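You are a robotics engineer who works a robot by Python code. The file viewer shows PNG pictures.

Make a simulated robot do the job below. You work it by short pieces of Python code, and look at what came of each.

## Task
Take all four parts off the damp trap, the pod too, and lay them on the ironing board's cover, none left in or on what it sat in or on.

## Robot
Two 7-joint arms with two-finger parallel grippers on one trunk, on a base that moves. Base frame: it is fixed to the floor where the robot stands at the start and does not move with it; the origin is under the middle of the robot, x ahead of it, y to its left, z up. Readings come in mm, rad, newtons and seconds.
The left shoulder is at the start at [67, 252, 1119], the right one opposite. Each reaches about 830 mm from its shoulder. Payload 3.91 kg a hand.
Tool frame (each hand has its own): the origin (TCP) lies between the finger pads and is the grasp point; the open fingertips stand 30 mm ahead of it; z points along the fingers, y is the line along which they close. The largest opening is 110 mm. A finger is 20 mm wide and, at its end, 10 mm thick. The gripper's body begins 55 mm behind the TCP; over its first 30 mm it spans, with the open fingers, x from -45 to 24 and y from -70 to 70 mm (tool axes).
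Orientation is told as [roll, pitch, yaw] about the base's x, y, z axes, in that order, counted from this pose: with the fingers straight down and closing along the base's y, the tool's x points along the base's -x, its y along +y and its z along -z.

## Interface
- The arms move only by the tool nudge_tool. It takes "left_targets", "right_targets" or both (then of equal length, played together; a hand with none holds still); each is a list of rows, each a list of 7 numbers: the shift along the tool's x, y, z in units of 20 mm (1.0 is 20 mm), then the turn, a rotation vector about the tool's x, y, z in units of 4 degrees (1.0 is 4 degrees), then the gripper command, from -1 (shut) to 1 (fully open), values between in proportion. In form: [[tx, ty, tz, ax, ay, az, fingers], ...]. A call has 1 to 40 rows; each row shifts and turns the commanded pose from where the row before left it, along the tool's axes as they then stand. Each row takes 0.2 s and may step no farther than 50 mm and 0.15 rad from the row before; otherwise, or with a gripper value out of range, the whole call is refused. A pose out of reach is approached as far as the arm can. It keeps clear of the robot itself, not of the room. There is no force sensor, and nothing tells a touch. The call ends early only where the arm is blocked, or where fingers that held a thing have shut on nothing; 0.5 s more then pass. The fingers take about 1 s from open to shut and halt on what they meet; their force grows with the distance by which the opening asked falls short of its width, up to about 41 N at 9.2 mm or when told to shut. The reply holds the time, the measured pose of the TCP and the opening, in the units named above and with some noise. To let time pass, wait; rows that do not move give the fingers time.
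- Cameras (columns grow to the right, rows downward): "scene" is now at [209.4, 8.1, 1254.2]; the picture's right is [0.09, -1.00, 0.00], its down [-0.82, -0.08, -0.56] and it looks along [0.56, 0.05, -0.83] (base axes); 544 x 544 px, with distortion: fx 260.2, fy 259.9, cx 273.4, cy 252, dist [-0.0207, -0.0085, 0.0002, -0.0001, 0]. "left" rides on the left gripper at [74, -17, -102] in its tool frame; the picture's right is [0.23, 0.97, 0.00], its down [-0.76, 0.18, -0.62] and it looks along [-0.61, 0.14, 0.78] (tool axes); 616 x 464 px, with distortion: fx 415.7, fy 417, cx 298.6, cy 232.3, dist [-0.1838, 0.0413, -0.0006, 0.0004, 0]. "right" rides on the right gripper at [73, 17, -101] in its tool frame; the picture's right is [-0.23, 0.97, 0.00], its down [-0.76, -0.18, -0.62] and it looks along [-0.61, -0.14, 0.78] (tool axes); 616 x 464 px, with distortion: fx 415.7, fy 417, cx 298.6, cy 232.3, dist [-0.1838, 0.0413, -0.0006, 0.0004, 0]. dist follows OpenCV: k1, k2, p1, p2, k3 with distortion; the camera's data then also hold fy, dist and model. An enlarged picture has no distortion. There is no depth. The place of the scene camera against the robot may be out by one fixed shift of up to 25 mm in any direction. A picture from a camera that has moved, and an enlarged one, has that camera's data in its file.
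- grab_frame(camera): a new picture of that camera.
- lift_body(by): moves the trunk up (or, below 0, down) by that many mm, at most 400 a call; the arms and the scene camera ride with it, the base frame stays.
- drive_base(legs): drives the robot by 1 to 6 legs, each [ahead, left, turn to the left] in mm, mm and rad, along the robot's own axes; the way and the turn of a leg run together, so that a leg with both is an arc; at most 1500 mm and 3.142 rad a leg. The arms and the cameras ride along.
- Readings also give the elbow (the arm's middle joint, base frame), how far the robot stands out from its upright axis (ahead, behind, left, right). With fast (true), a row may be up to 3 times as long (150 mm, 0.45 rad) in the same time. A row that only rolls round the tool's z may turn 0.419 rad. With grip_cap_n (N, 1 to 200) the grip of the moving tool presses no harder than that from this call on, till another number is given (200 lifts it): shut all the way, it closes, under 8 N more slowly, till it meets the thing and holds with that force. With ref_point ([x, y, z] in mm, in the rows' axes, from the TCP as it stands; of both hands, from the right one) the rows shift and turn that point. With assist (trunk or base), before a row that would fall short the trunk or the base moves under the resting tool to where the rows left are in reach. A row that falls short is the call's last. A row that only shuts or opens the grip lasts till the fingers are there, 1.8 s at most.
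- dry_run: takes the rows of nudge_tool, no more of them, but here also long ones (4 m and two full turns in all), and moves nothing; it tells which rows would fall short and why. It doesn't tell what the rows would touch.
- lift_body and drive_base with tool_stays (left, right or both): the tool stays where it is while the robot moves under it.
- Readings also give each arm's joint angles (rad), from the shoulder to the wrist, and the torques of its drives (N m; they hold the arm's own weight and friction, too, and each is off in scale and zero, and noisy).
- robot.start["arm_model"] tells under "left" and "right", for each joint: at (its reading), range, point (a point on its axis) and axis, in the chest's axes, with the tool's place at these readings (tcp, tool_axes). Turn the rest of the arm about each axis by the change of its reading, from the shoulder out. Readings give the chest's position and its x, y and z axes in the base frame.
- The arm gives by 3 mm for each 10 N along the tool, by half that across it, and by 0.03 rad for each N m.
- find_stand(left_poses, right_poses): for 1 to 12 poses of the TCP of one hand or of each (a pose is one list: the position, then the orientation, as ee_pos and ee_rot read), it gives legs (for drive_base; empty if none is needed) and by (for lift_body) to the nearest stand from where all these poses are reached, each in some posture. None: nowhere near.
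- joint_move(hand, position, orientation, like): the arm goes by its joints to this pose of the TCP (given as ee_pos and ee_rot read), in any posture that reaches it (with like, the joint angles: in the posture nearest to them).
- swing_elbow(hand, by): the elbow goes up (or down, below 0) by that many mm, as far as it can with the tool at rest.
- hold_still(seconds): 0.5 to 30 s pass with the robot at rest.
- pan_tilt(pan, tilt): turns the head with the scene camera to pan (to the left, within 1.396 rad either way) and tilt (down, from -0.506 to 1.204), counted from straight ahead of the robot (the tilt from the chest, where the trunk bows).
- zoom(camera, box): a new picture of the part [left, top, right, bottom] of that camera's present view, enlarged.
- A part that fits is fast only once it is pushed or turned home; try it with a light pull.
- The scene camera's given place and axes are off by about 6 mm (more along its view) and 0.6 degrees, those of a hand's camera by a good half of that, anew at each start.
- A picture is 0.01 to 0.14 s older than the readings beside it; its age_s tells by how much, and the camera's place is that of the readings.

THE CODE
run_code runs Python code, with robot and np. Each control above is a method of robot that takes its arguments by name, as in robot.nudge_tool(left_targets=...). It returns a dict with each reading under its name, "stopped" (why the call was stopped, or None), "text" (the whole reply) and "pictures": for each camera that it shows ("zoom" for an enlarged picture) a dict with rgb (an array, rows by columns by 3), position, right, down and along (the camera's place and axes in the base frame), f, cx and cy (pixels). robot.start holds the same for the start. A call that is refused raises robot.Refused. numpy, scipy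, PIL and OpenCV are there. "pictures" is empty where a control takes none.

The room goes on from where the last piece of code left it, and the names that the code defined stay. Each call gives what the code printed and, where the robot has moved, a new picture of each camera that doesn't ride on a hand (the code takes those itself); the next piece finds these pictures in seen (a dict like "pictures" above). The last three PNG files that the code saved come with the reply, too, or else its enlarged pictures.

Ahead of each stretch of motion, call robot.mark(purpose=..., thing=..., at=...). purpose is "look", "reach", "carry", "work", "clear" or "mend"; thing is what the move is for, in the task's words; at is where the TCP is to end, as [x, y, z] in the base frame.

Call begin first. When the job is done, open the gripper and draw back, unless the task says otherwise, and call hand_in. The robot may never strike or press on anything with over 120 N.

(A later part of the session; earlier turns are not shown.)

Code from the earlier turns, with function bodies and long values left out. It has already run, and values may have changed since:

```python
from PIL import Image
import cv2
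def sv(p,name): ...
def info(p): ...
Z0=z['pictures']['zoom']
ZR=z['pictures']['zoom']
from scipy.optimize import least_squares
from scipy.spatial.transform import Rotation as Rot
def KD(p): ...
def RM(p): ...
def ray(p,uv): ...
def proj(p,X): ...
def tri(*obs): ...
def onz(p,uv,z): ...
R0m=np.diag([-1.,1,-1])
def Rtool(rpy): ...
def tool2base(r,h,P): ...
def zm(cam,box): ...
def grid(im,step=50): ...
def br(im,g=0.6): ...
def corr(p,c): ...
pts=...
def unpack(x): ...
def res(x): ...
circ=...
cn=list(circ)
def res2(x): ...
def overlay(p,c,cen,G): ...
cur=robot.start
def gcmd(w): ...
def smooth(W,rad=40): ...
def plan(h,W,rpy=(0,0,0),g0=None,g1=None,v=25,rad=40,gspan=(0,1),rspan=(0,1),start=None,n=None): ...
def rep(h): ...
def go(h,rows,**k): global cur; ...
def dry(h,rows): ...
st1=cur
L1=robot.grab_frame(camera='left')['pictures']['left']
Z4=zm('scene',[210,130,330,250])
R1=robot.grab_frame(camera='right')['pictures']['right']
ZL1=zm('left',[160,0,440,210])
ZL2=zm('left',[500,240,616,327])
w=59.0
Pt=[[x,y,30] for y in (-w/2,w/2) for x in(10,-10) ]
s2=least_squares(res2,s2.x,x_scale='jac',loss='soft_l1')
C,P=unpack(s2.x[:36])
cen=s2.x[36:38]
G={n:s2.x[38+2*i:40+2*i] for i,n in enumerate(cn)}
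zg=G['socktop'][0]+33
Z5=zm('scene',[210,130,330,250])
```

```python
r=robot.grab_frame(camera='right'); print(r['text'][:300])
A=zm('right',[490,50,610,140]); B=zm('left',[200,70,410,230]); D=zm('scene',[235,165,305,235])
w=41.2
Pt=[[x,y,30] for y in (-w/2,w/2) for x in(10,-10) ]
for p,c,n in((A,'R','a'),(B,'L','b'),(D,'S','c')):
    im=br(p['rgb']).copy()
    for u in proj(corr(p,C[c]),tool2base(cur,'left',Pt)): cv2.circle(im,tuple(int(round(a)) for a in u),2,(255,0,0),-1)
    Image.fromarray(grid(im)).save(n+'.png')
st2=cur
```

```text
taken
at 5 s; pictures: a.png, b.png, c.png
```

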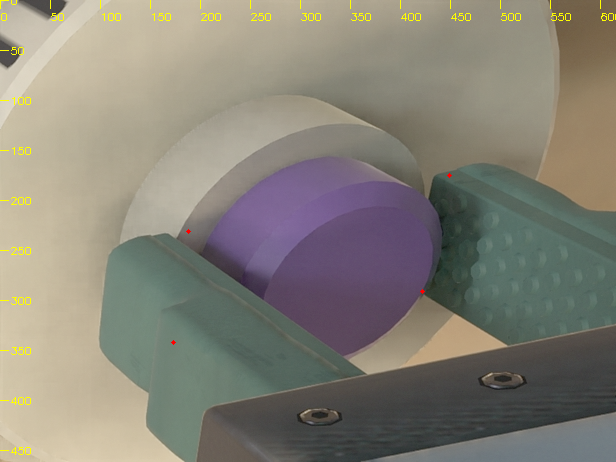

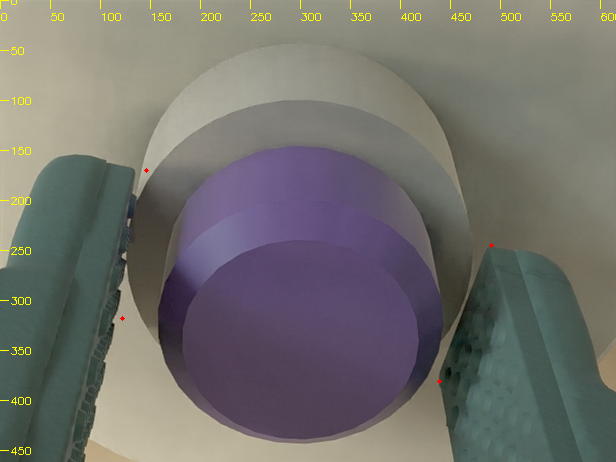

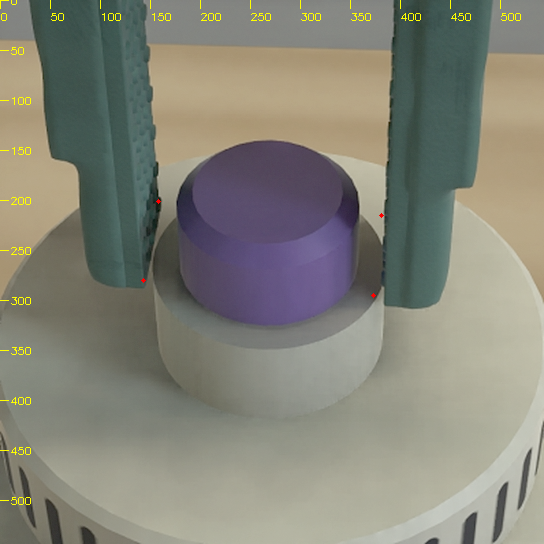

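```python
robot.mark(purpose='mend',thing='pod',at=[462,41,1023])
rows=[[0,0,0,0,0,0,gcmd(47)]]+plan('left',[(462,41,1023)],g0=47,g1=47,n=2)+[[0,0,0,0,0,0,gcmd(47)],[0,0,0,0,0,0,-1]]
go('left',rows,grip_cap_n=18)
D2=zm('scene',[235,165,305,235]); Image.fromarray(grid(br(D2['rgb']))).save('a.png')
```

```text
t 7.2 stopped None left [461.5, 40.5, 1023.3] [-0.005, 0.001, 0.0] w 31.0 tq [14.87, -0.59, 8.92, -1.19, 0.12, -0.4, 0.2] elbow [381.3, 339.9, 1195.0]
at 7 s; pictures: scene, a.png
```

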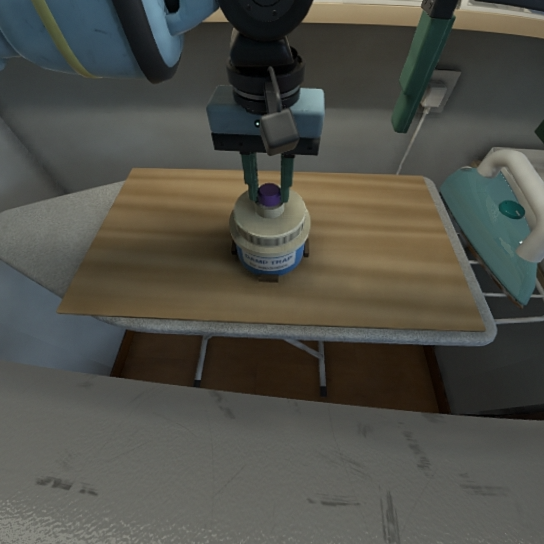

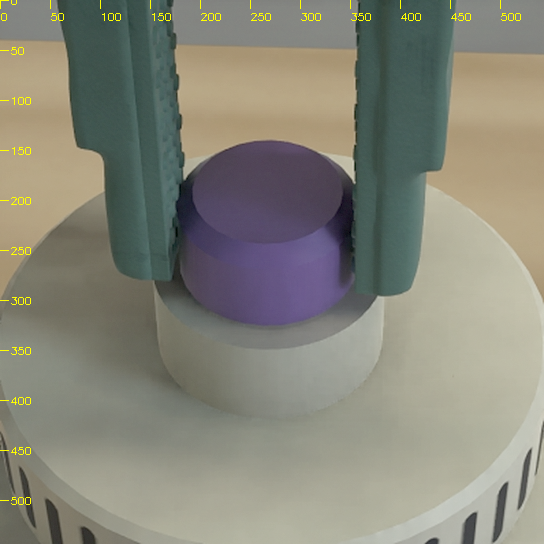

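```python
stg=cur
robot.mark(purpose='carry',thing='pod',at=[530,250,918])
go('left',plan('left',[(461.5,40.5,1070)],g0=0,g1=0,v=14))
D3=zm('scene',[220,125,320,225]); Image.fromarray(grid(br(D3['rgb']))).save('a.png'); st3=cur
sv(robot.grab_frame(camera='left')['pictures']['left'],'b.png')
```

```text
t 8.9 stopped None left [461.2, 41.4, 1070.2] [0.004, 0.002, 0.0] w 31.0 tq [15.89, 0.17, 9.86, -1.85, -0.01, -0.23, 0.18] elbow [375.3, 334.9, 1218.9]
at 9 s; pictures: scene, a.png, b.png
```

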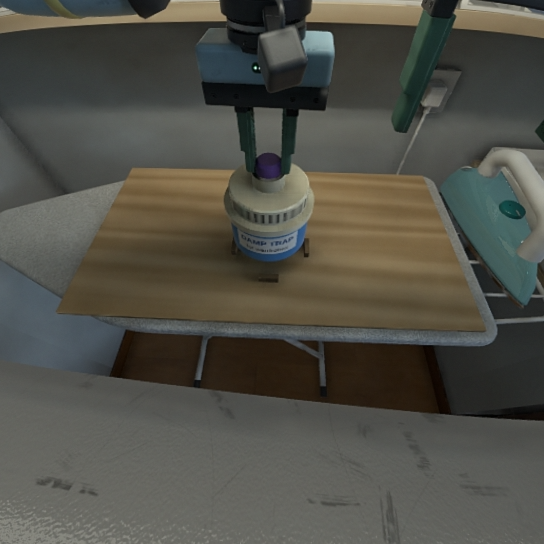

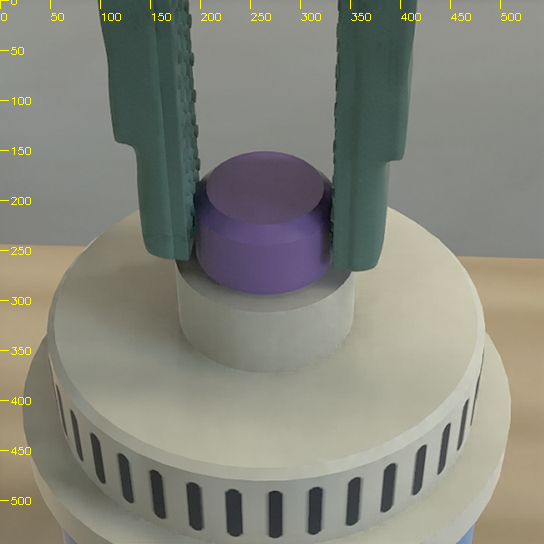

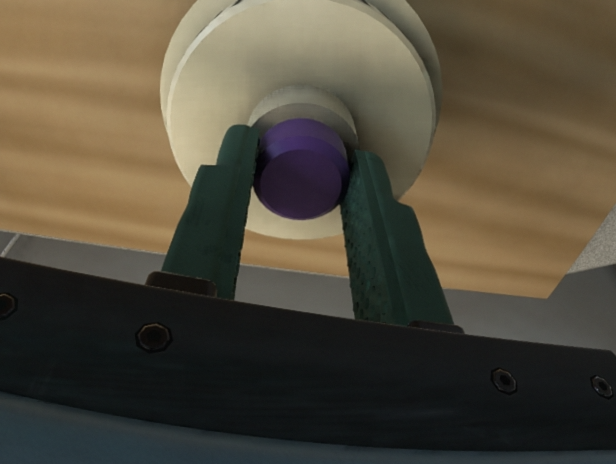

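```python
dz=1070.2-1023.3
G2={n:(z+dz,r) for n,(z,r) in G.items()}
D4=zm('scene',[195,140,345,290]); Image.fromarray(br(overlay(D4,C['S'],cen,G2))).save('a.png')
E4=zm('right',[410,0,616,160]); Image.fromarray(overlay(E4,C['R'],cen,G2)).save('b.png')
D5=zm('scene',[220,190,320,290]); Image.fromarray(br(D5['rgb'])).save('c.png')
```

```text
at 9 s; pictures: a.png, b.png, c.png
```

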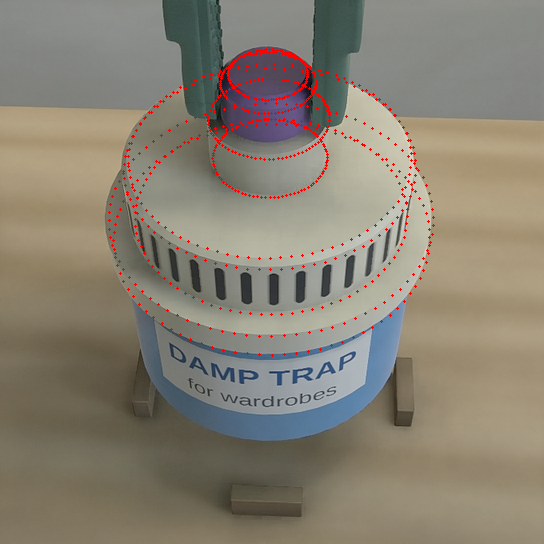

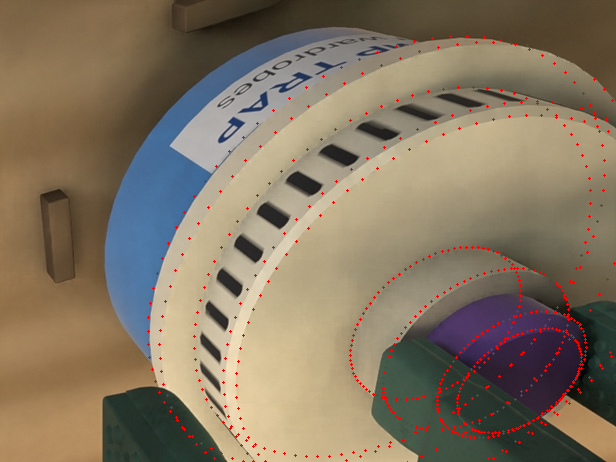

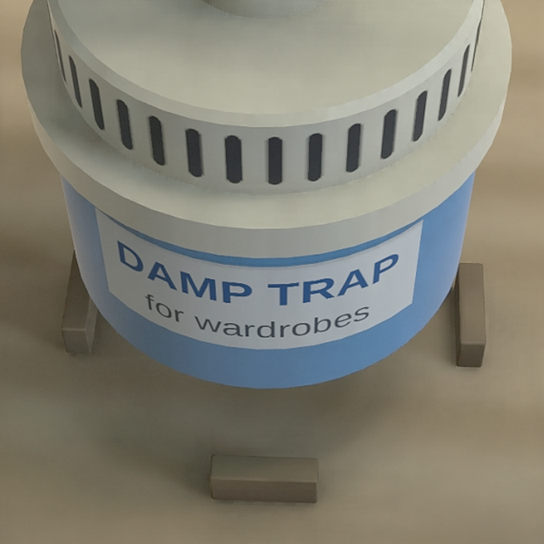

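```python
def fitc(obs,x0,fix={}):
    keys=[k for k in 'xyzr' if k not in fix]; d0=dict(zip('xyzr',x0))
    def f(v):
        d={**d0,**fix,**dict(zip(keys,v))}
        return [np.linalg.norm(onz(corr(p,C[c]),uv,d['z'])[:2]-[d['x'],d['y']])-d['r'] for c,p,uvs in obs for uv in uvs]
    s=least_squares(f,[d0[k] for k in keys]); return {**fix,**dict(zip(keys,s.x.round(1)))},np.abs(s.fun).max().round(2)
print(fitc([('S',D5,[(270,388),(200,377),(140,350),(350,375),(410,342)]),('R',E4,[(105,260),(128,170),(200,82),(270,40),(330,27),(120,320)])],(462,40,911,58)))
for uv in [(212,455),(318,458),(459,264),(460,345),(86,330)]: print(onz(corr(D5,C['S']),uv,876.8))
def side(theta,az=90,camdown=True):
    t=np.radians(theta);a=np.radians(az); h=np.array([np.cos(a),np.sin(a),0])
    z=h*np.sin(t)+np.array([0,0,-np.cos(t)]); x=-h*np.cos(t)+np.array([0,0,-np.sin(t)])
    if not camdown: x=-x
    R=np.c_[x,np.cross(z,x),z]; return Rot.from_matrix(R@R0m.T).as_euler('xyz'),R
for az in (90,75,60):
  for cd in (True,False):
    rpy,R=side(68,az,cd); h=np.array([np.cos(np.radians(az)),np.sin(np.radians(az)),0])
    tip=np.array([462,40.3,955])+10*h; tcp=tip-30*R[:,2]
    print(az,cd,rpy,tcp); dry('right',plan('right',[tcp-70*h+[0,0,15],tcp],rpy=rpy,g0=110,g1=110,rspan=(0,0.75),n=36))
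```

```text
({'x': np.float64(462.8), 'y': np.float64(42.0), 'z': np.float64(910.2), 'r': np.float64(57.6)}, np.float64(0.99))
[400.947  53.51  876.8  ]
[402.892  21.776 876.8  ]
[479.247 -18.042 876.8  ]
[447.428 -19.313 876.8  ]
[442.135  99.149 876.8  ]
90 True [-0.    -1.187  1.571] [462.     22.484 966.238]
right hand would fall short: row 20, 21, 22, 23, 24, 25 (row 20: joint 7 at its end (1 is at the shoulder); short by 5.0 mm and 0.052 rad; another posture of the arm reaches the last pose; with assist the robot looks for a place from which the rows are in reach)
90 False [ 0.     1.187 -1.571] [462.     22.484 966.238]
every row is in reach
75 True [ 0.    -1.187  1.309] [457.389  23.092 966.238]
every row is in reach
75 False [-0.     1.187 -1.833] [457.389  23.092 966.238]
every row is in reach
60 True [-0.    -1.187  1.047] [453.092  24.871 966.238]
every row is in reach
60 False [ 0.     1.187 -2.094] [453.092  24.871 966.238]
every row is in reach
at 9 s; pictures: scene
```

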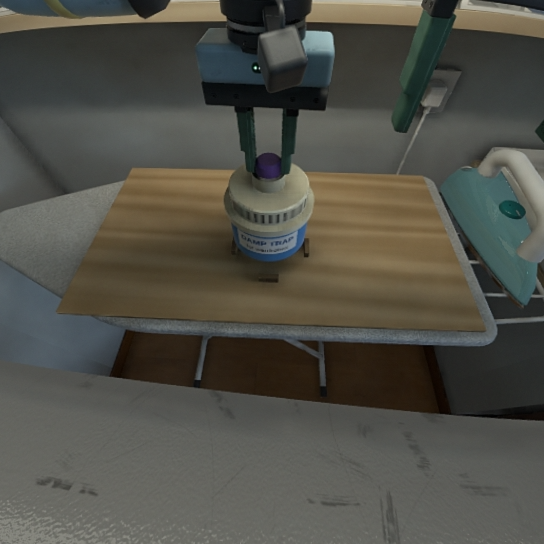

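```python
footT=(np.array([462.8,42.0,910.2])-np.array(st3['left_ee_pos']))@Rtool(st3['left_ee_rot'])
print('foot originally',tool2base(stg,'left',footT))
robot.mark(purpose='mend',thing='damp trap',at=[461.5,40.5,1023])
go('left',plan('left',[(460.8,40.0,1040)],rpy=(0,0.004,0),g0=0,g1=0,v=10))
print('foot now',tool2base(cur,'left',footT))
dz=cur['left_ee_pos'][2]-1023.3
G['foot']=np.array([863.3,57.6]); G2={n:(z+dz,r) for n,(z,r) in G.items() if n in('foot','fltop','flbot','lidtop')}
D5=zm('scene',[220,190,320,290]); Image.fromarray(br(overlay(D5,C['S'],cen,G2))).save('a.png')
E4=zm('right',[410,0,616,160]); Image.fromarray(overlay(E4,C['R'],cen,G2)).save('b.png')
```

```text
foot originally [[463.26   39.66  863.303]]
t 10.3 stopped None left [462.0, 38.0, 1037.5] [-0.004, 0.0, 0.0] w 31.0 tq [16.25, -0.27, 10.24, -1.61, 0.05, -0.32, 0.14] elbow [376.7, 334.8, 1205.3]
foot now [[463.92   37.32  877.504]]
at 10 s; pictures: scene, a.png, b.png
```

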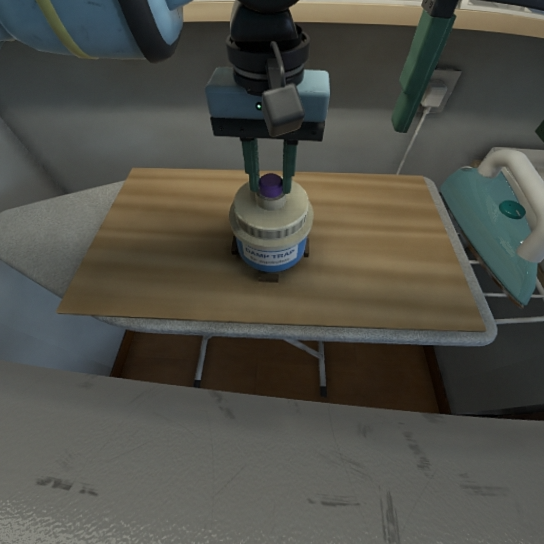

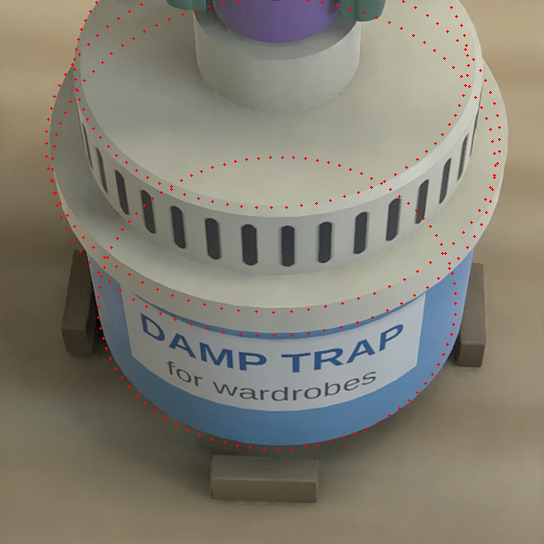

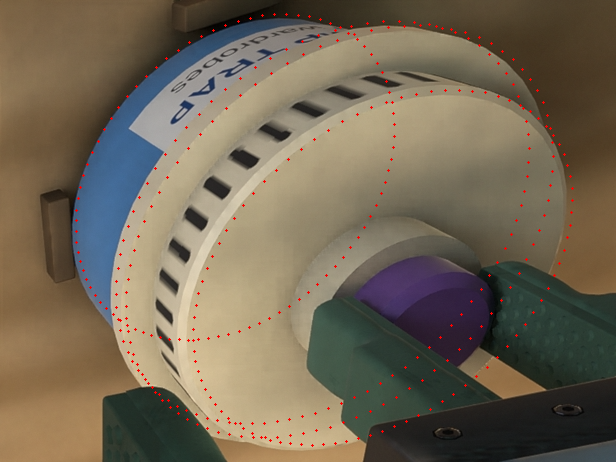

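```python
p=np.array(cur['left_ee_pos'])
go('left',plan('left',[p+[-1.4,2.6,0.5]],rpy=None,g0=0,g1=0,n=2))
f=tool2base(cur,'left',footT)[0]; print('foot',f)
if np.linalg.norm(f[:2]-[462.3,40.5])<1.6:
    p=np.array(cur['left_ee_pos'])
    go('left',plan('left',[[p[0]+0.5*(462.3-f[0]),p[1]+0.5*(40.5-f[1]),1023.3]],rpy=None,g0=0,g1=0,n=5))
    print('foot',tool2base(cur,'left',footT)[0])
dz=cur['left_ee_pos'][2]-1023.3
G2={n:(z+dz,r) for n,(z,r) in G.items() if n in('foot','fltop','flbot','lidtop')}
D5=zm('scene',[220,190,320,290]); Image.fromarray(br(overlay(D5,C['S'],cen,G2))).save('a.png')
E4=zm('right',[410,0,616,160]); Image.fromarray(overlay(E4,C['R'],cen,G2)).save('b.png')
```

```text
t 11.2 stopped None left [460.3, 41.8, 1041.0] [-0.004, 0.0, 0.0] w 31.0 tq [16.69, -0.36, 10.46, -1.65, 0.13, -0.37, 0.14] elbow [378.8, 339.4, 1207.3]
foot [462.22   41.12  881.004]
t 12.3 stopped None left [460.7, 38.0, 1030.9] [-0.004, -0.001, 0.0] w 31.0 tq [10.17, 0.74, 4.09, -0.41, 0.16, -1.32, 0.16] elbow [381.2, 339.3, 1205.7]
foot [462.78   37.32  870.906]
at 12 s; pictures: scene, a.png, b.png
```

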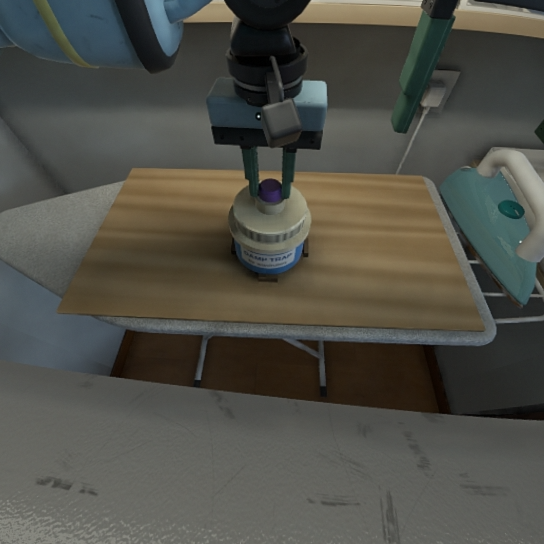

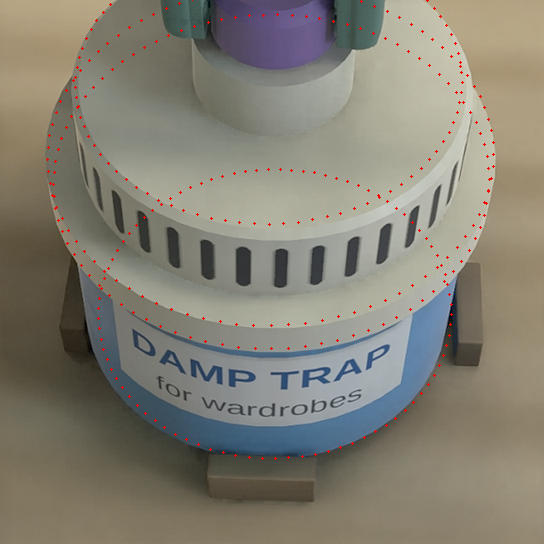

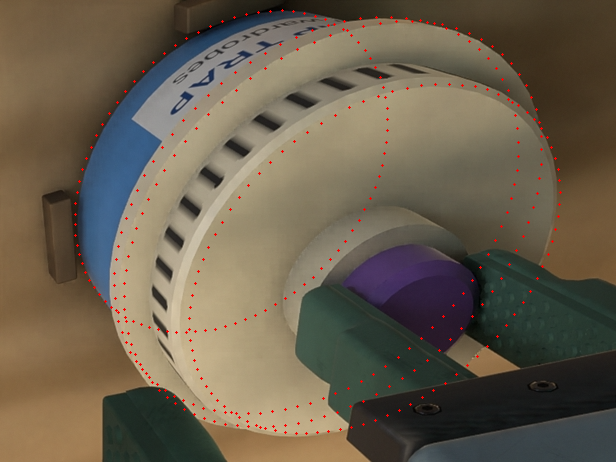

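```python
print(cur['text'])
Image.fromarray(grid(br(D5['rgb'],0.5))).save('a.png')
Image.fromarray(grid(br(E4['rgb'],0.6))).save('b.png')
B=zm('left',[140,0,460,240]); Image.fromarray(grid(br(B['rgb'],0.6))).save('c.png')
print(info(D5),info(E4))
```

```text
time: 12.3
left_ee_pos: [460.7, 38.0, 1030.9]
left_ee_rot: [-0.004, -0.001, 0.0]
left_grip_width: 31.0
left_joint angles: [2.335, 0.349, -1.593, 1.745, 1.833, -1.59, 1.395]
left_joint torques: [10.17, 0.74, 4.09, -0.41, 0.16, -1.32, 0.16]
left_elbow: [381.2, 339.3, 1205.7]
right_ee_pos: [410.3, -133.9, 1160.8]
right_ee_rot: [-0.001, 0.001, 0.001]
right_grip_width: 110.1
right_joint angles: [2.33, 0.546, -1.159, 1.862, -1.161, 2.009, -1.686]
right_joint torques: [13.48, -0.2, 6.23, -1.8, 0.04, 0.03, 0.01]
right_elbow: [354.0, -401.4, 1209.5]
left joints allow a turn about the tool's z of: [4.363, -1.92]
trunk travel left (down, up): [-383.0, 131.0]
robot x, y, heading: [-0.8, 3.9, -0.002]
stands out: [505.0, 297.0, 394.0, 474.0]
chest position: [49.2, -1.4, 1129.0]
chest axes: [[0.8809, 0.0001, -0.4734], [0.0002, 1.0, 0.0006], [0.4734, -0.0007, 0.8809]]
head pan, tilt: [0.091, 0.972]
{'position': array([ 208.8,    7.2, 1254.3]), 'right': array([ 0.091, -0.996, -0.001]), 'down': array([-0.822, -0.075, -0.564]), 'along': array([ 0.562,  0.052, -0.826]), 'f': 1410.8, 'cx': 290.5, 'cy': 337.3, 'age_s': 0.026} {'position': array([ 338. , -116.4, 1262.1]), 'right': array([0.227, 0.974, 0.   ]), 'down': array([ 0.761, -0.177,  0.624]), 'along': array([ 0.608, -0.141, -0.781]), 'f': 941.5, 'cx': -251.5, 'cy': 628.1, 'age_s': 0.037}
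at 12 s; pictures: a.png, b.png, c.png
```

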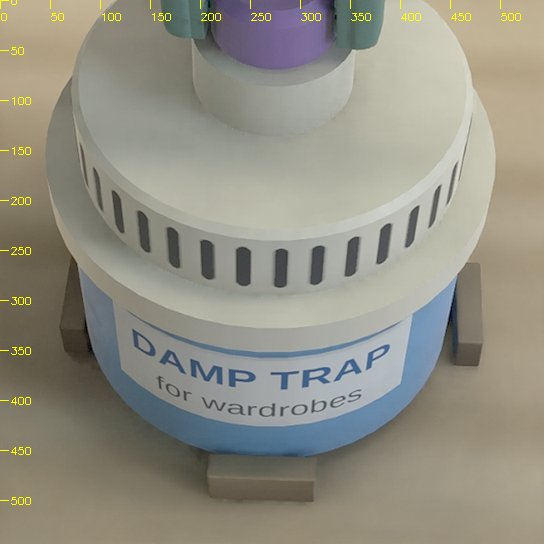

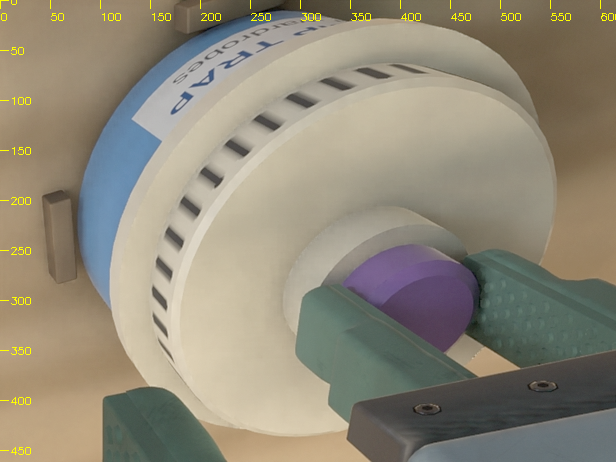

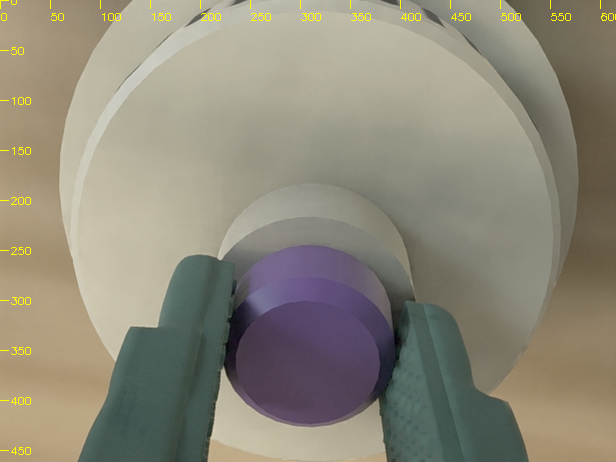

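```python
def fitpose(obs,x0):
    def f(v):
        R=Rot.from_rotvec([v[3],v[4],0]).as_matrix(); r=[]
        for n,c,p,uvs in obs:
            z,rad=G[n]; cc=v[:3]+R[:,2]*(z-863.3)
            for uv in uvs:
                o,d=ray(corr(p,C[c]),uv); X=o+d*((cc-o)@R[:,2])/(d@R[:,2]); r.append(np.linalg.norm(X-cc)-rad)
        return r
    s=least_squares(f,x0,x_scale='jac'); return s.x,s.fun.round(1)
obs=[('foot','S',D5,[(150,421),(190,446),(350,445),(400,412),(110,371)]),('foot','R',E4,[(79,225),(100,132),(150,70),(100,295)]),
('fltop','S',D5,[(46,155),(495,150),(272,329)]),('fltop','L',B,[(59,180),(579,180)]),('flbot','R',E4,[(110,280),(385,18)]),('flbot','S',D5,[(272,349)]),
('lidtop','S',D5,[(275,226),(79,75)]),('lidtop','L',B,[(78,230),(553,230),(320,11)]),('lidcham','R',E4,[(171,325),(420,75),(556,190),(290,436)]),
('podtop','L',B,[(236,362),(380,362),(308,301),(308,424)]),('socktop','L',B,[(310,217)]),('socktop','S',D5,[(273,86)]),('sockbot','S',D5,[(273,135)])]
print(fitpose(obs,[462,40,871,0,0]))
for uv in [(207,455),(314,457),(456,263),(457,344),(84,329)]: print(onz(corr(D5,C['S']),uv,876.8))
```

```text
(array([461.765,  41.698, 870.66 ,   0.021,   0.003]), array([ 0.4,  1.1,  0.7,  0.1, -0.5, -0.6, -0.1, -1. ,  1.1,  0.5,  0.5,  1.1, -0. ,  1.5,  0.9, -0.3,  0.1,  0.6, -0.2, -0.5,  0.7,  0.6,  0.9,
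       -0.1, -0.8,  0.8, -0.2,  0.3, -0.3,  0.5, -0.3, -0.9, -0.3]))
[400.53  54.32 876.8 ]
[402.827  22.245 876.8  ]
[479.439 -17.909 876.8  ]
[447.508 -19.211 876.8  ]
[442.321  99.265 876.8  ]
at 12 s; pictures: none, as the robot has not moved
```

```python
def rel(h,ds,g,n=None):
    R=Rtool(cur[h+'_ee_rot']); return [[*map(float,R.T@np.array(d,float)/20),0,0,0,gcmd(g)] for d in ds]
go('left',rel('left',[(0,-0.5,4),(0.3,-0.7,4),(0.3,-0.8,2),(0,0,0)],0))
print(cur['chest position'])
go('left',rel('left',[(0,0,-2),(0,0,-3),(0,0,-2.5),(0,0,-1.5)],0))
print(cur['chest position'])
G2={n:(z,r) for n,(z,r) in G.items() if n in('foot','fltop','flbot','lidtop')}
D5=zm('scene',[220,190,320,290]); Image.fromarray(br(overlay(D5,C['S'],cen,G2))).save('a.png')
E4=zm('right',[410,0,616,160]); Image.fromarray(overlay(E4,C['R'],cen,G2)).save('b.png')
```

```text
t 13.5 stopped None left [461.8, 37.8, 1033.2] [-0.004, 0.005, 0.001] w 30.8 tq [15.95, -0.14, 9.79, -1.72, 0.05, -0.53, 0.12] elbow [377.7, 336.8, 1205.2]
[51.2, 0.1, 1129.1]
t 14.7 stopped None left [458.8, 37.1, 1029.3] [0.003, 0.0, -0.002] w 31.4 tq [11.35, 0.4, 5.29, -0.74, 0.13, -0.8, 0.17] elbow [378.5, 335.4, 1205.4]
[50.8, -1.5, 1128.6]
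at 15 s; pictures: scene, a.png, b.png
```

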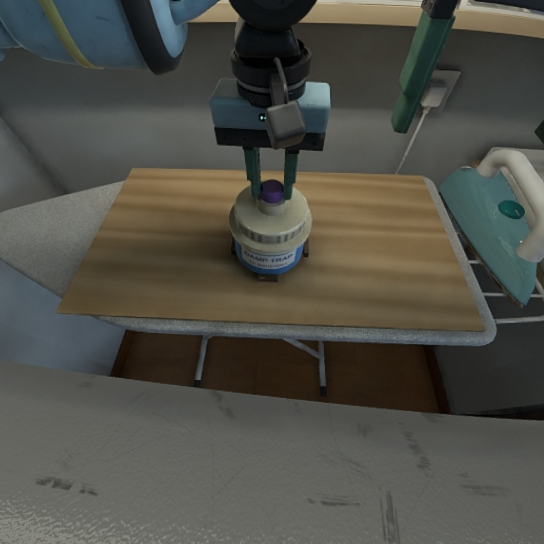

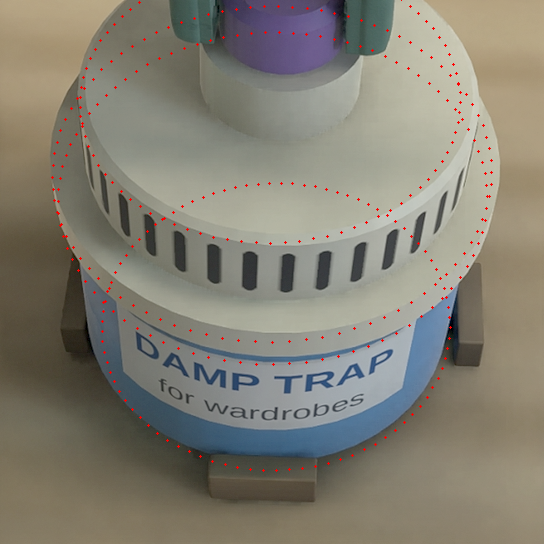

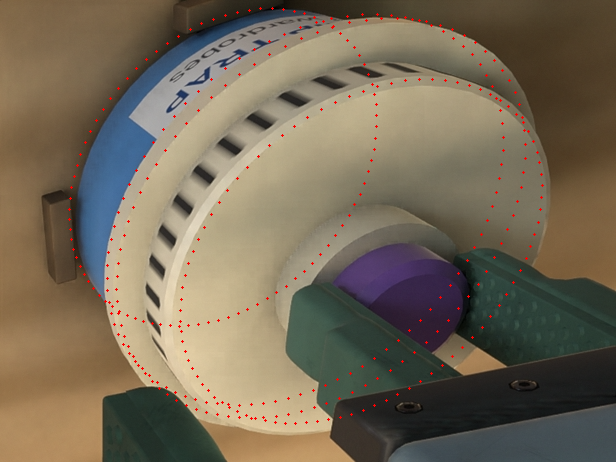

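```python
Image.fromarray(grid(br(D5['rgb'],0.5))).save('a.png')
Image.fromarray(grid(br(E4['rgb'],0.6))).save('b.png')
B=zm('left',[140,0,460,240]); Image.fromarray(grid(br(B['rgb'],0.6))).save('c.png')
AM=robot.start['arm_model']
def fk(h,r):
    m=AM[h]; q=np.array(r[h+'_joint angles'])-m['at']; R=np.eye(3); t=np.zeros(3); pts_=[];ax=[]
    for i in range(7):
        p=R@m['point'][i]+t; a=R@m['axis'][i]; pts_.append(p); ax.append(a)
        Ri=Rot.from_rotvec(a/np.linalg.norm(a)*q[i]).as_matrix(); R=Ri@R; t=Ri@(t-p)+p
    tcp=R@m['tcp']+t; Cx=np.array(r['chest axes']).T; cp=np.array(r['chest position'])
    return np.array(pts_)@Cx.T+cp,np.array(ax)@Cx.T,Cx@tcp+cp
def wrench(h,r,tq0):
    p,a,tcp=fk(h,r); J=np.array([np.r_[np.cross(a[i],(tcp-p[i])/1000),a[i]] for i in range(7)])
    W=1/np.array([.5,.5,.4,.3,.07,.07,.04])
    return -np.linalg.lstsq(J*W[:,None],(np.array(r[h+'_joint torques'])-tq0)*W,rcond=None)[0]
tqL0=np.array([14.9,0,8.9,-1.0,0.06,-0.31,0.19])
print(fk('left',cur)); print(wrench('left',cur,tqL0))
print(wrench('left',{**cur,'left_joint torques':[10.17, 0.74, 4.09, -0.41, 0.16, -1.32, 0.16]},tqL0))
print(wrench('left',{**cur,'left_joint torques':[15.95, -0.14, 9.79, -1.72, 0.05, -0.53, 0.12]},tqL0))
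print(wrench('left',{**cur,'left_joint torques':[16.25, -0.27, 10.24, -1.61, 0.05, -0.32, 0.14]},tqL0))
```

```text
(array([[  68.432,  180.502, 1119.201],
       [  68.439,  250.502, 1119.229],
       [ 159.255,  283.71 , 1144.131],
       [ 380.932,  332.799, 1204.358],
       [ 425.965,  241.037, 1214.419],
       [ 461.146,   35.16 , 1219.485],
       [ 461.117,   35.239, 1164.457]]), array([[-0.   , -1.   , -0.   ],
       [-0.265, -0.   ,  0.964],
       [-0.909, -0.332, -0.25 ],
       [ 0.258,  0.02 , -0.966],
       [-0.168,  0.985, -0.024],
       [-0.986, -0.168, -0.   ],
       [ 0.   , -0.002,  1.   ]]), array([ 461.102,   35.478, 1029.526]))
[-1.463 -1.836  8.746 -0.129 -0.427  0.019]
[-0.992 -3.62  11.269 -0.296 -0.456  0.029]
[-2.456  1.817 -3.656 -0.56  -0.493  0.069]
[-1.73   2.025 -4.194 -0.392 -0.321  0.05 ]
at 15 s; pictures: a.png, b.png, c.png
```

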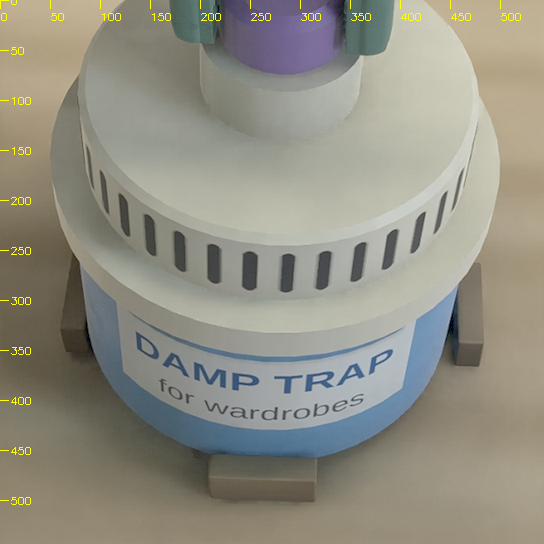

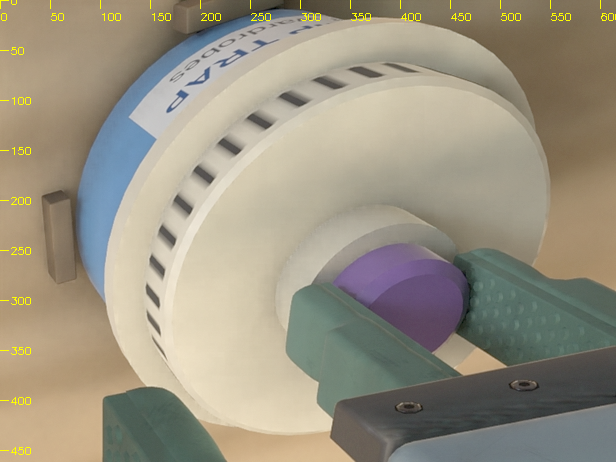

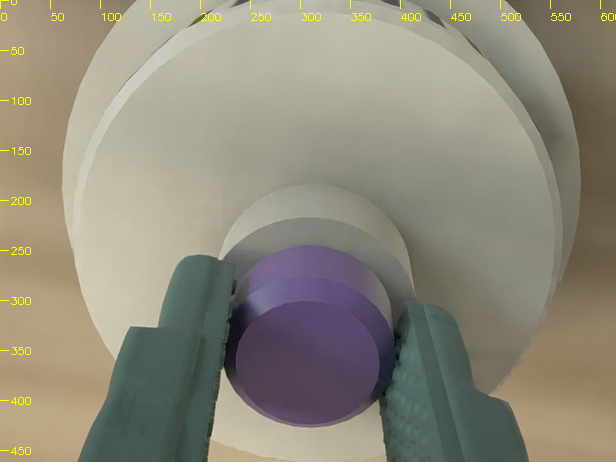

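```python
go('left',rel('left',[(0,0,4),(0,0,6),(0,0,4),(0,0,2),(0,0,0),(0,0,0)],0))
print(cur['chest position'])
dz=cur['left_ee_pos'][2]-1023.3
G2={n:(z+dz,r) for n,(z,r) in G.items() if n in('foot','fltop','flbot','lidtop')}
D5=zm('scene',[220,190,320,290]); Image.fromarray(grid(br(overlay(D5,C['S'],cen,G2),0.5))).save('a.png')
E4=zm('right',[410,0,616,160]); Image.fromarray(grid(br(overlay(E4,C['R'],cen,G2)))).save('b.png')
def blue_edge(p,c,z,a0,a1,cen0=(462,40.3),r0=57.6):
    q=corr(p,C[c]); im=p['rgb'].astype(np.float32); s=(im[...,2]-im[...,0])/(im.sum(2)+10); out=[]
    for a in np.radians(np.arange(a0,a1,3)):
        rr=np.arange(r0-6,r0+6,0.1); uv=proj(q,np.c_[cen0[0]+rr*np.cos(a),cen0[1]+rr*np.sin(a),z+0*rr]).astype(np.float32)
        v=cv2.remap(s,uv[None,:,0].copy(),uv[None,:,1].copy(),cv2.INTER_LINEAR)[0]
        if v[:5].mean()>0.12 and v[-5:].mean()<0.0:
            i=np.argmax(v<(v[:5].mean()+v[-5:].mean())/2); out.append(tuple(uv[i]))
    return (c,p,out)
zf=863.3+dz
o=[blue_edge(D5,'S',zf,115,250),blue_edge(E4,'R',zf,185,300)]
print([len(x[2]) for x in o],fitc(o,(462,40,zf,57.6),fix={'z':zf}),fitc(o[:1],(462,40,zf,57.6),fix={'z':zf}),fitc(o[1:],(462,40,zf,57.6),fix={'z':zf,'r':57.6}))
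o=[blue_edge(Z0,'S',863.3,115,165),blue_edge(Z0,'S',863.3,205,250),blue_edge(ZR,'R',863.3,205,255)]
print('orig',fitc(o,(462,40,zf,57.6),fix={'z':863.3}),fitc(o[:2],(462,40,zf,57.6),fix={'z':863.3}))
```

```text
t 15.9 stopped None left [460.8, 38.5, 1039.0] [-0.003, 0.006, 0.0] w 30.8 tq [16.56, -0.04, 10.23, -1.35, 0.06, -0.28, 0.19] elbow [381.0, 335.3, 1208.6]
[50.1, 0.9, 1129.3]
[36, 39] ({'z': 879.0, 'x': np.float64(462.6), 'y': np.float64(43.4), 'r': np.float64(59.1)}, np.float64(0.82)) ({'z': 879.0, 'x': np.float64(460.8), 'y': np.float64(42.8), 'r': np.float64(57.7)}, np.float64(0.32)) ({'z': 879.0, 'r': 57.6, 'x': np.float64(462.3), 'y': np.float64(41.9)}, np.float64(0.46))
orig ({'z': 863.3, 'x': np.float64(462.3), 'y': np.float64(41.1), 'r': np.float64(58.5)}, np.float64(0.54)) ({'z': 863.3, 'x': np.float64(462.2), 'y': np.float64(40.7), 'r': np.float64(58.5)}, np.float64(0.26))
at 16 s; pictures: scene, a.png, b.png
```

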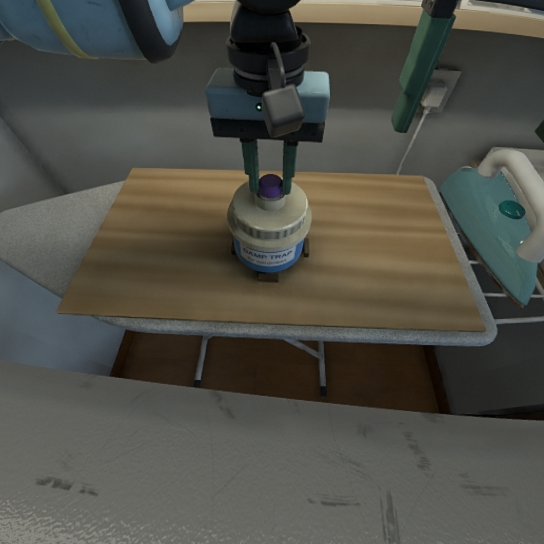

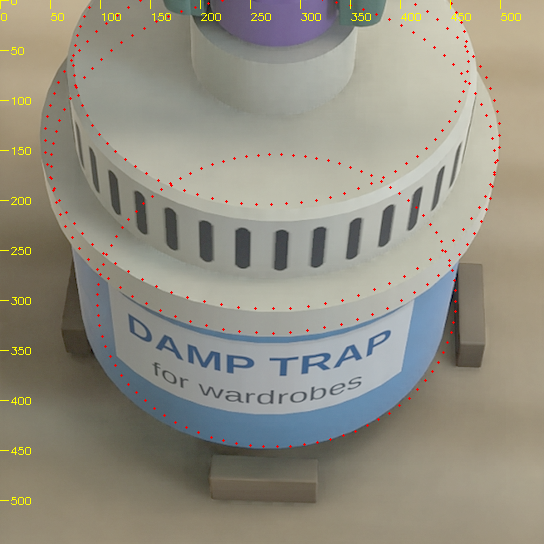

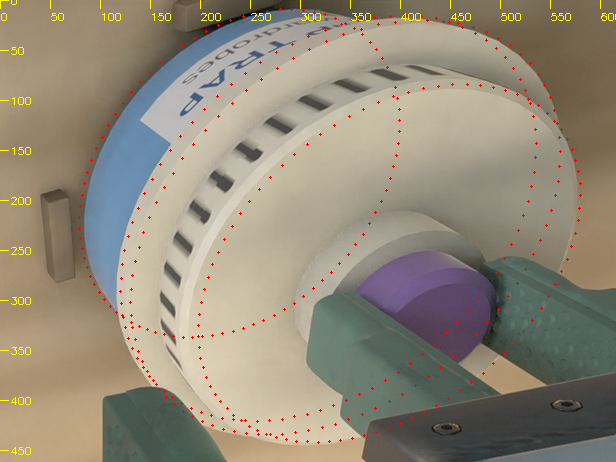

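```python
p=np.array(cur['left_ee_pos']); rp=np.array(cur['left_ee_rot'])
go('left',plan('left',[p+[0.2,2.1,0]],rpy=rp+[-0.027,0,0],g0=0,g1=0,n=3)+[[0,0,0,0,0,0,-1]])
def foot():
    zf=863.3+cur['left_ee_pos'][2]-1023.3
    D5=zm('scene',[220,190,320,290]);E4=zm('right',[410,0,616,160])
    o=[blue_edge(D5,'S',zf,115,250),blue_edge(E4,'R',zf,205,265)]
    print([len(x[2]) for x in o],fitc(o,(462,40,zf,57.6),fix={'r':58.5}),fitc(o[:1],(462,40,zf,57.6),fix={'z':zf,'r':58.5}),fitc(o[1:],(462,40,zf,57.6),fix={'z':zf,'r':58.5}),sep='\n')
    Image.fromarray(grid(br(D5['rgb'],0.5))).save('a.png');Image.fromarray(grid(br(E4['rgb'],0.6))).save('b.png')
    return D5,E4
D5,E4=foot()
print(fitc([blue_edge(ZR,'R',863.3,205,255)],(462,40,zf,57.6),fix={'z':863.3,'r':58.5}))
```

```text
t 16.8 stopped None left [460.5, 42.9, 1037.8] [-0.025, 0.002, -0.002] w 30.8 tq [15.92, 0.38, 10.25, -1.21, 0.09, -0.31, 0.17] elbow [374.4, 342.2, 1202.5]
[38, 20]
({'r': 58.5, 'x': np.float64(463.8), 'y': np.float64(43.3), 'z': np.float64(876.2)}, np.float64(0.36))
({'z': 877.8, 'r': 58.5, 'x': np.float64(462.9), 'y': np.float64(42.9)}, np.float64(0.32))
({'z': 877.8, 'r': 58.5, 'x': np.float64(463.8), 'y': np.float64(42.8)}, np.float64(0.1))
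({'z': 863.3, 'r': 58.5, 'x': np.float64(462.8), 'y': np.float64(41.1)}, np.float64(0.16))
at 17 s; pictures: scene, a.png, b.png
```

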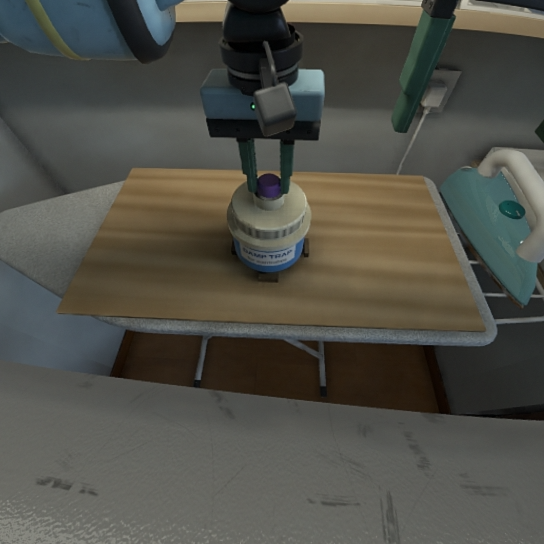

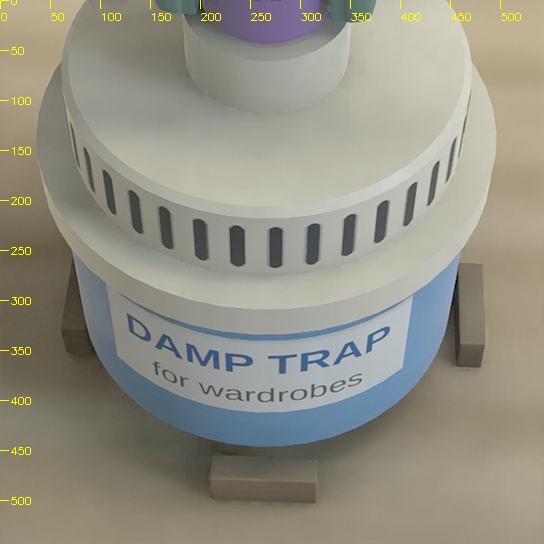

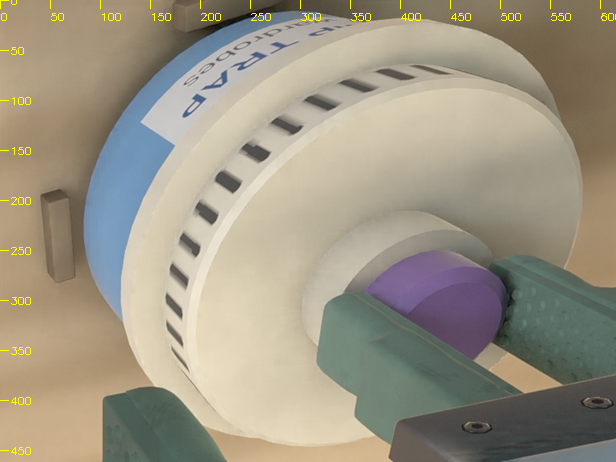

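```python
print(cur['chest position'],D5['position'],seen['scene']['position'])
go('left',rel('left',[(-0.25,-0.6,0),(-0.35,-0.8,-0.5),(-0.25,-0.6,-0.5),(0,0,0),(0,0,0),(0,0,0)],0))
print(cur['chest position'])
D5,E4=foot(); print(D5['position'])
```

```text
[50.1, 0.9, 1129.3] [ 209.7    8.1 1254. ] [ 209.7    8.1 1254. ]
t 18.1 stopped None left [460.3, 38.9, 1038.1] [-0.025, 0.002, -0.002] w 30.8 tq [16.32, 0.16, 10.27, -1.3, 0.08, -0.28, 0.17] elbow [375.3, 340.7, 1203.6]
[50.1, 0.9, 1129.3]
[38, 20]
({'r': 58.5, 'x': np.float64(463.7), 'y': np.float64(41.3), 'z': np.float64(875.0)}, np.float64(0.47))
({'z': 878.0999999999999, 'r': 58.5, 'x': np.float64(461.9), 'y': np.float64(40.8)}, np.float64(0.27))
({'z': 878.0999999999999, 'r': 58.5, 'x': np.float64(463.3), 'y': np.float64(40.4)}, np.float64(0.12))
[ 209.7    8.1 1254. ]
at 18 s; pictures: scene, a.png, b.png
```

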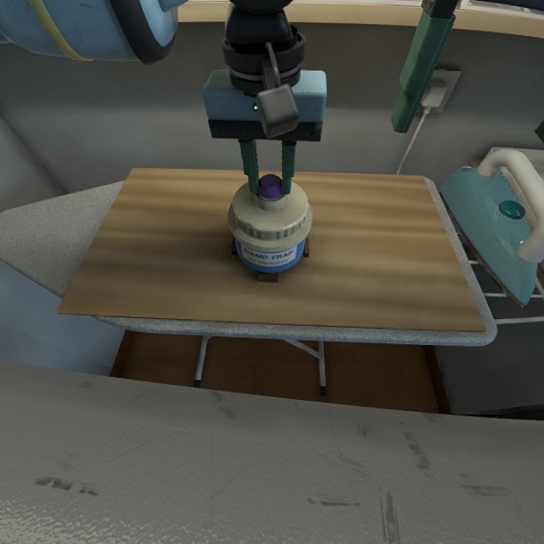

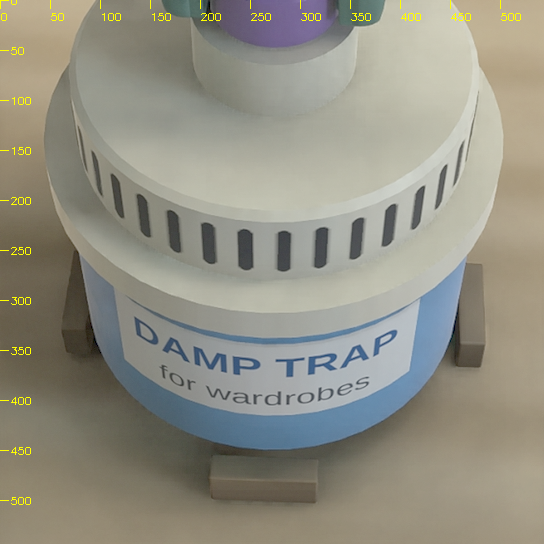

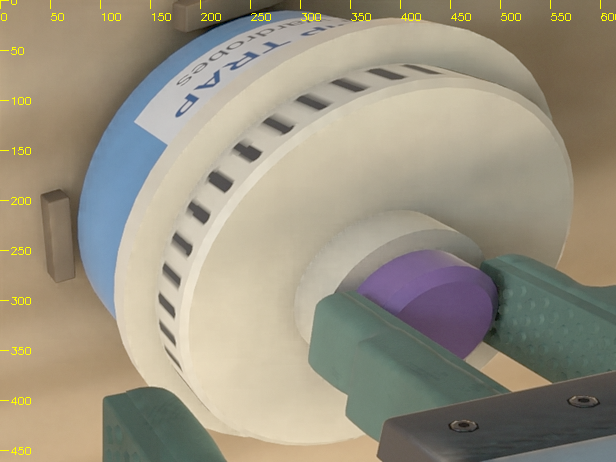

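```python
go('left',rel('left',[(-0.1,0,-2),(-0.1,0,-3),(0,0,-3.5),(0,0,-3),(0,0,-2),(0,0,-0.7)],0))
print(wrench('left',cur,tqL0))
D5,E4=foot()
```

```text
t 19.6 stopped None left [462.8, 39.3, 1031.3] [-0.028, -0.006, 0.001] w 30.8 tq [10.26, -2.34, 5.17, 1.86, 1.43, -0.3, 0.17] elbow [377.8, 340.9, 1200.4]
[ 6.726  0.995 11.31   0.106 -0.05   0.021]
[37, 20]
({'r': 58.5, 'x': np.float64(462.6), 'y': np.float64(40.1), 'z': np.float64(869.5)}, np.float64(1.07))
({'z': 871.3, 'r': 58.5, 'x': np.float64(461.6), 'y': np.float64(40.0)}, np.float64(1.1))
({'z': 871.3, 'r': 58.5, 'x': np.float64(462.8), 'y': np.float64(39.3)}, np.float64(0.17))
at 20 s; pictures: scene, a.png, b.png
```

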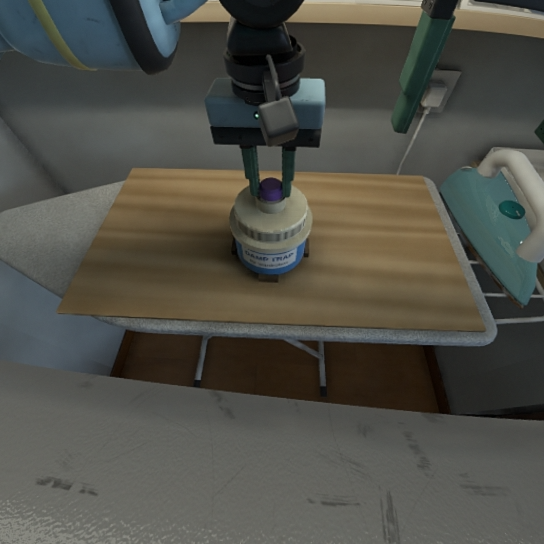

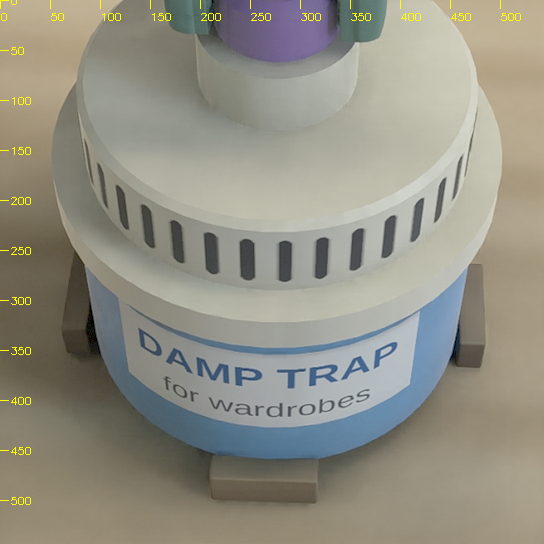

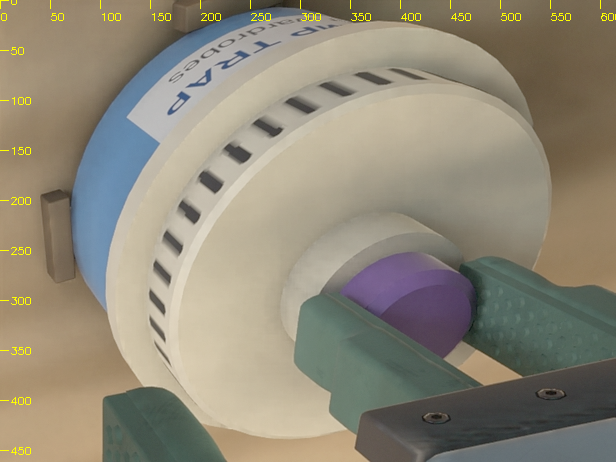

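```python
H=[cur]
go('left',rel('left',[(1.3,0,3.5),(1.5,0,4),(1.5,0,2.3),(1.5,0,0),(0,0,0)],0)); H.append(cur)
print(wrench('left',cur,tqL0),[fk('left',r)[2] for r in H])
D5,E4=foot()
T=zm('scene',[245,255,295,305]); Image.fromarray(br(T['rgb'],0.5)).save('c.png')
```

```text
t 20.7 stopped None left [465.3, 40.9, 1035.3] [-0.025, 0.004, -0.001] w 30.8 tq [16.29, -0.33, 10.26, -1.27, 0.02, -0.21, 0.18] elbow [381.1, 340.0, 1200.1]
[-0.393  1.498 -3.702 -0.21  -0.013  0.012] [array([ 462.623,   40.781, 1031.709]), array([ 465.183,   41.186, 1035.58 ])]
[41, 20]
({'r': 58.5, 'x': np.float64(465.1), 'y': np.float64(41.0), 'z': np.float64(872.7)}, np.float64(0.77))
({'z': 875.3, 'r': 58.5, 'x': np.float64(463.6), 'y': np.float64(40.7)}, np.float64(0.68))
({'z': 875.3, 'r': 58.5, 'x': np.float64(465.0), 'y': np.float64(40.1)}, np.float64(0.19))
at 21 s; pictures: scene, a.png, b.png, c.png
```

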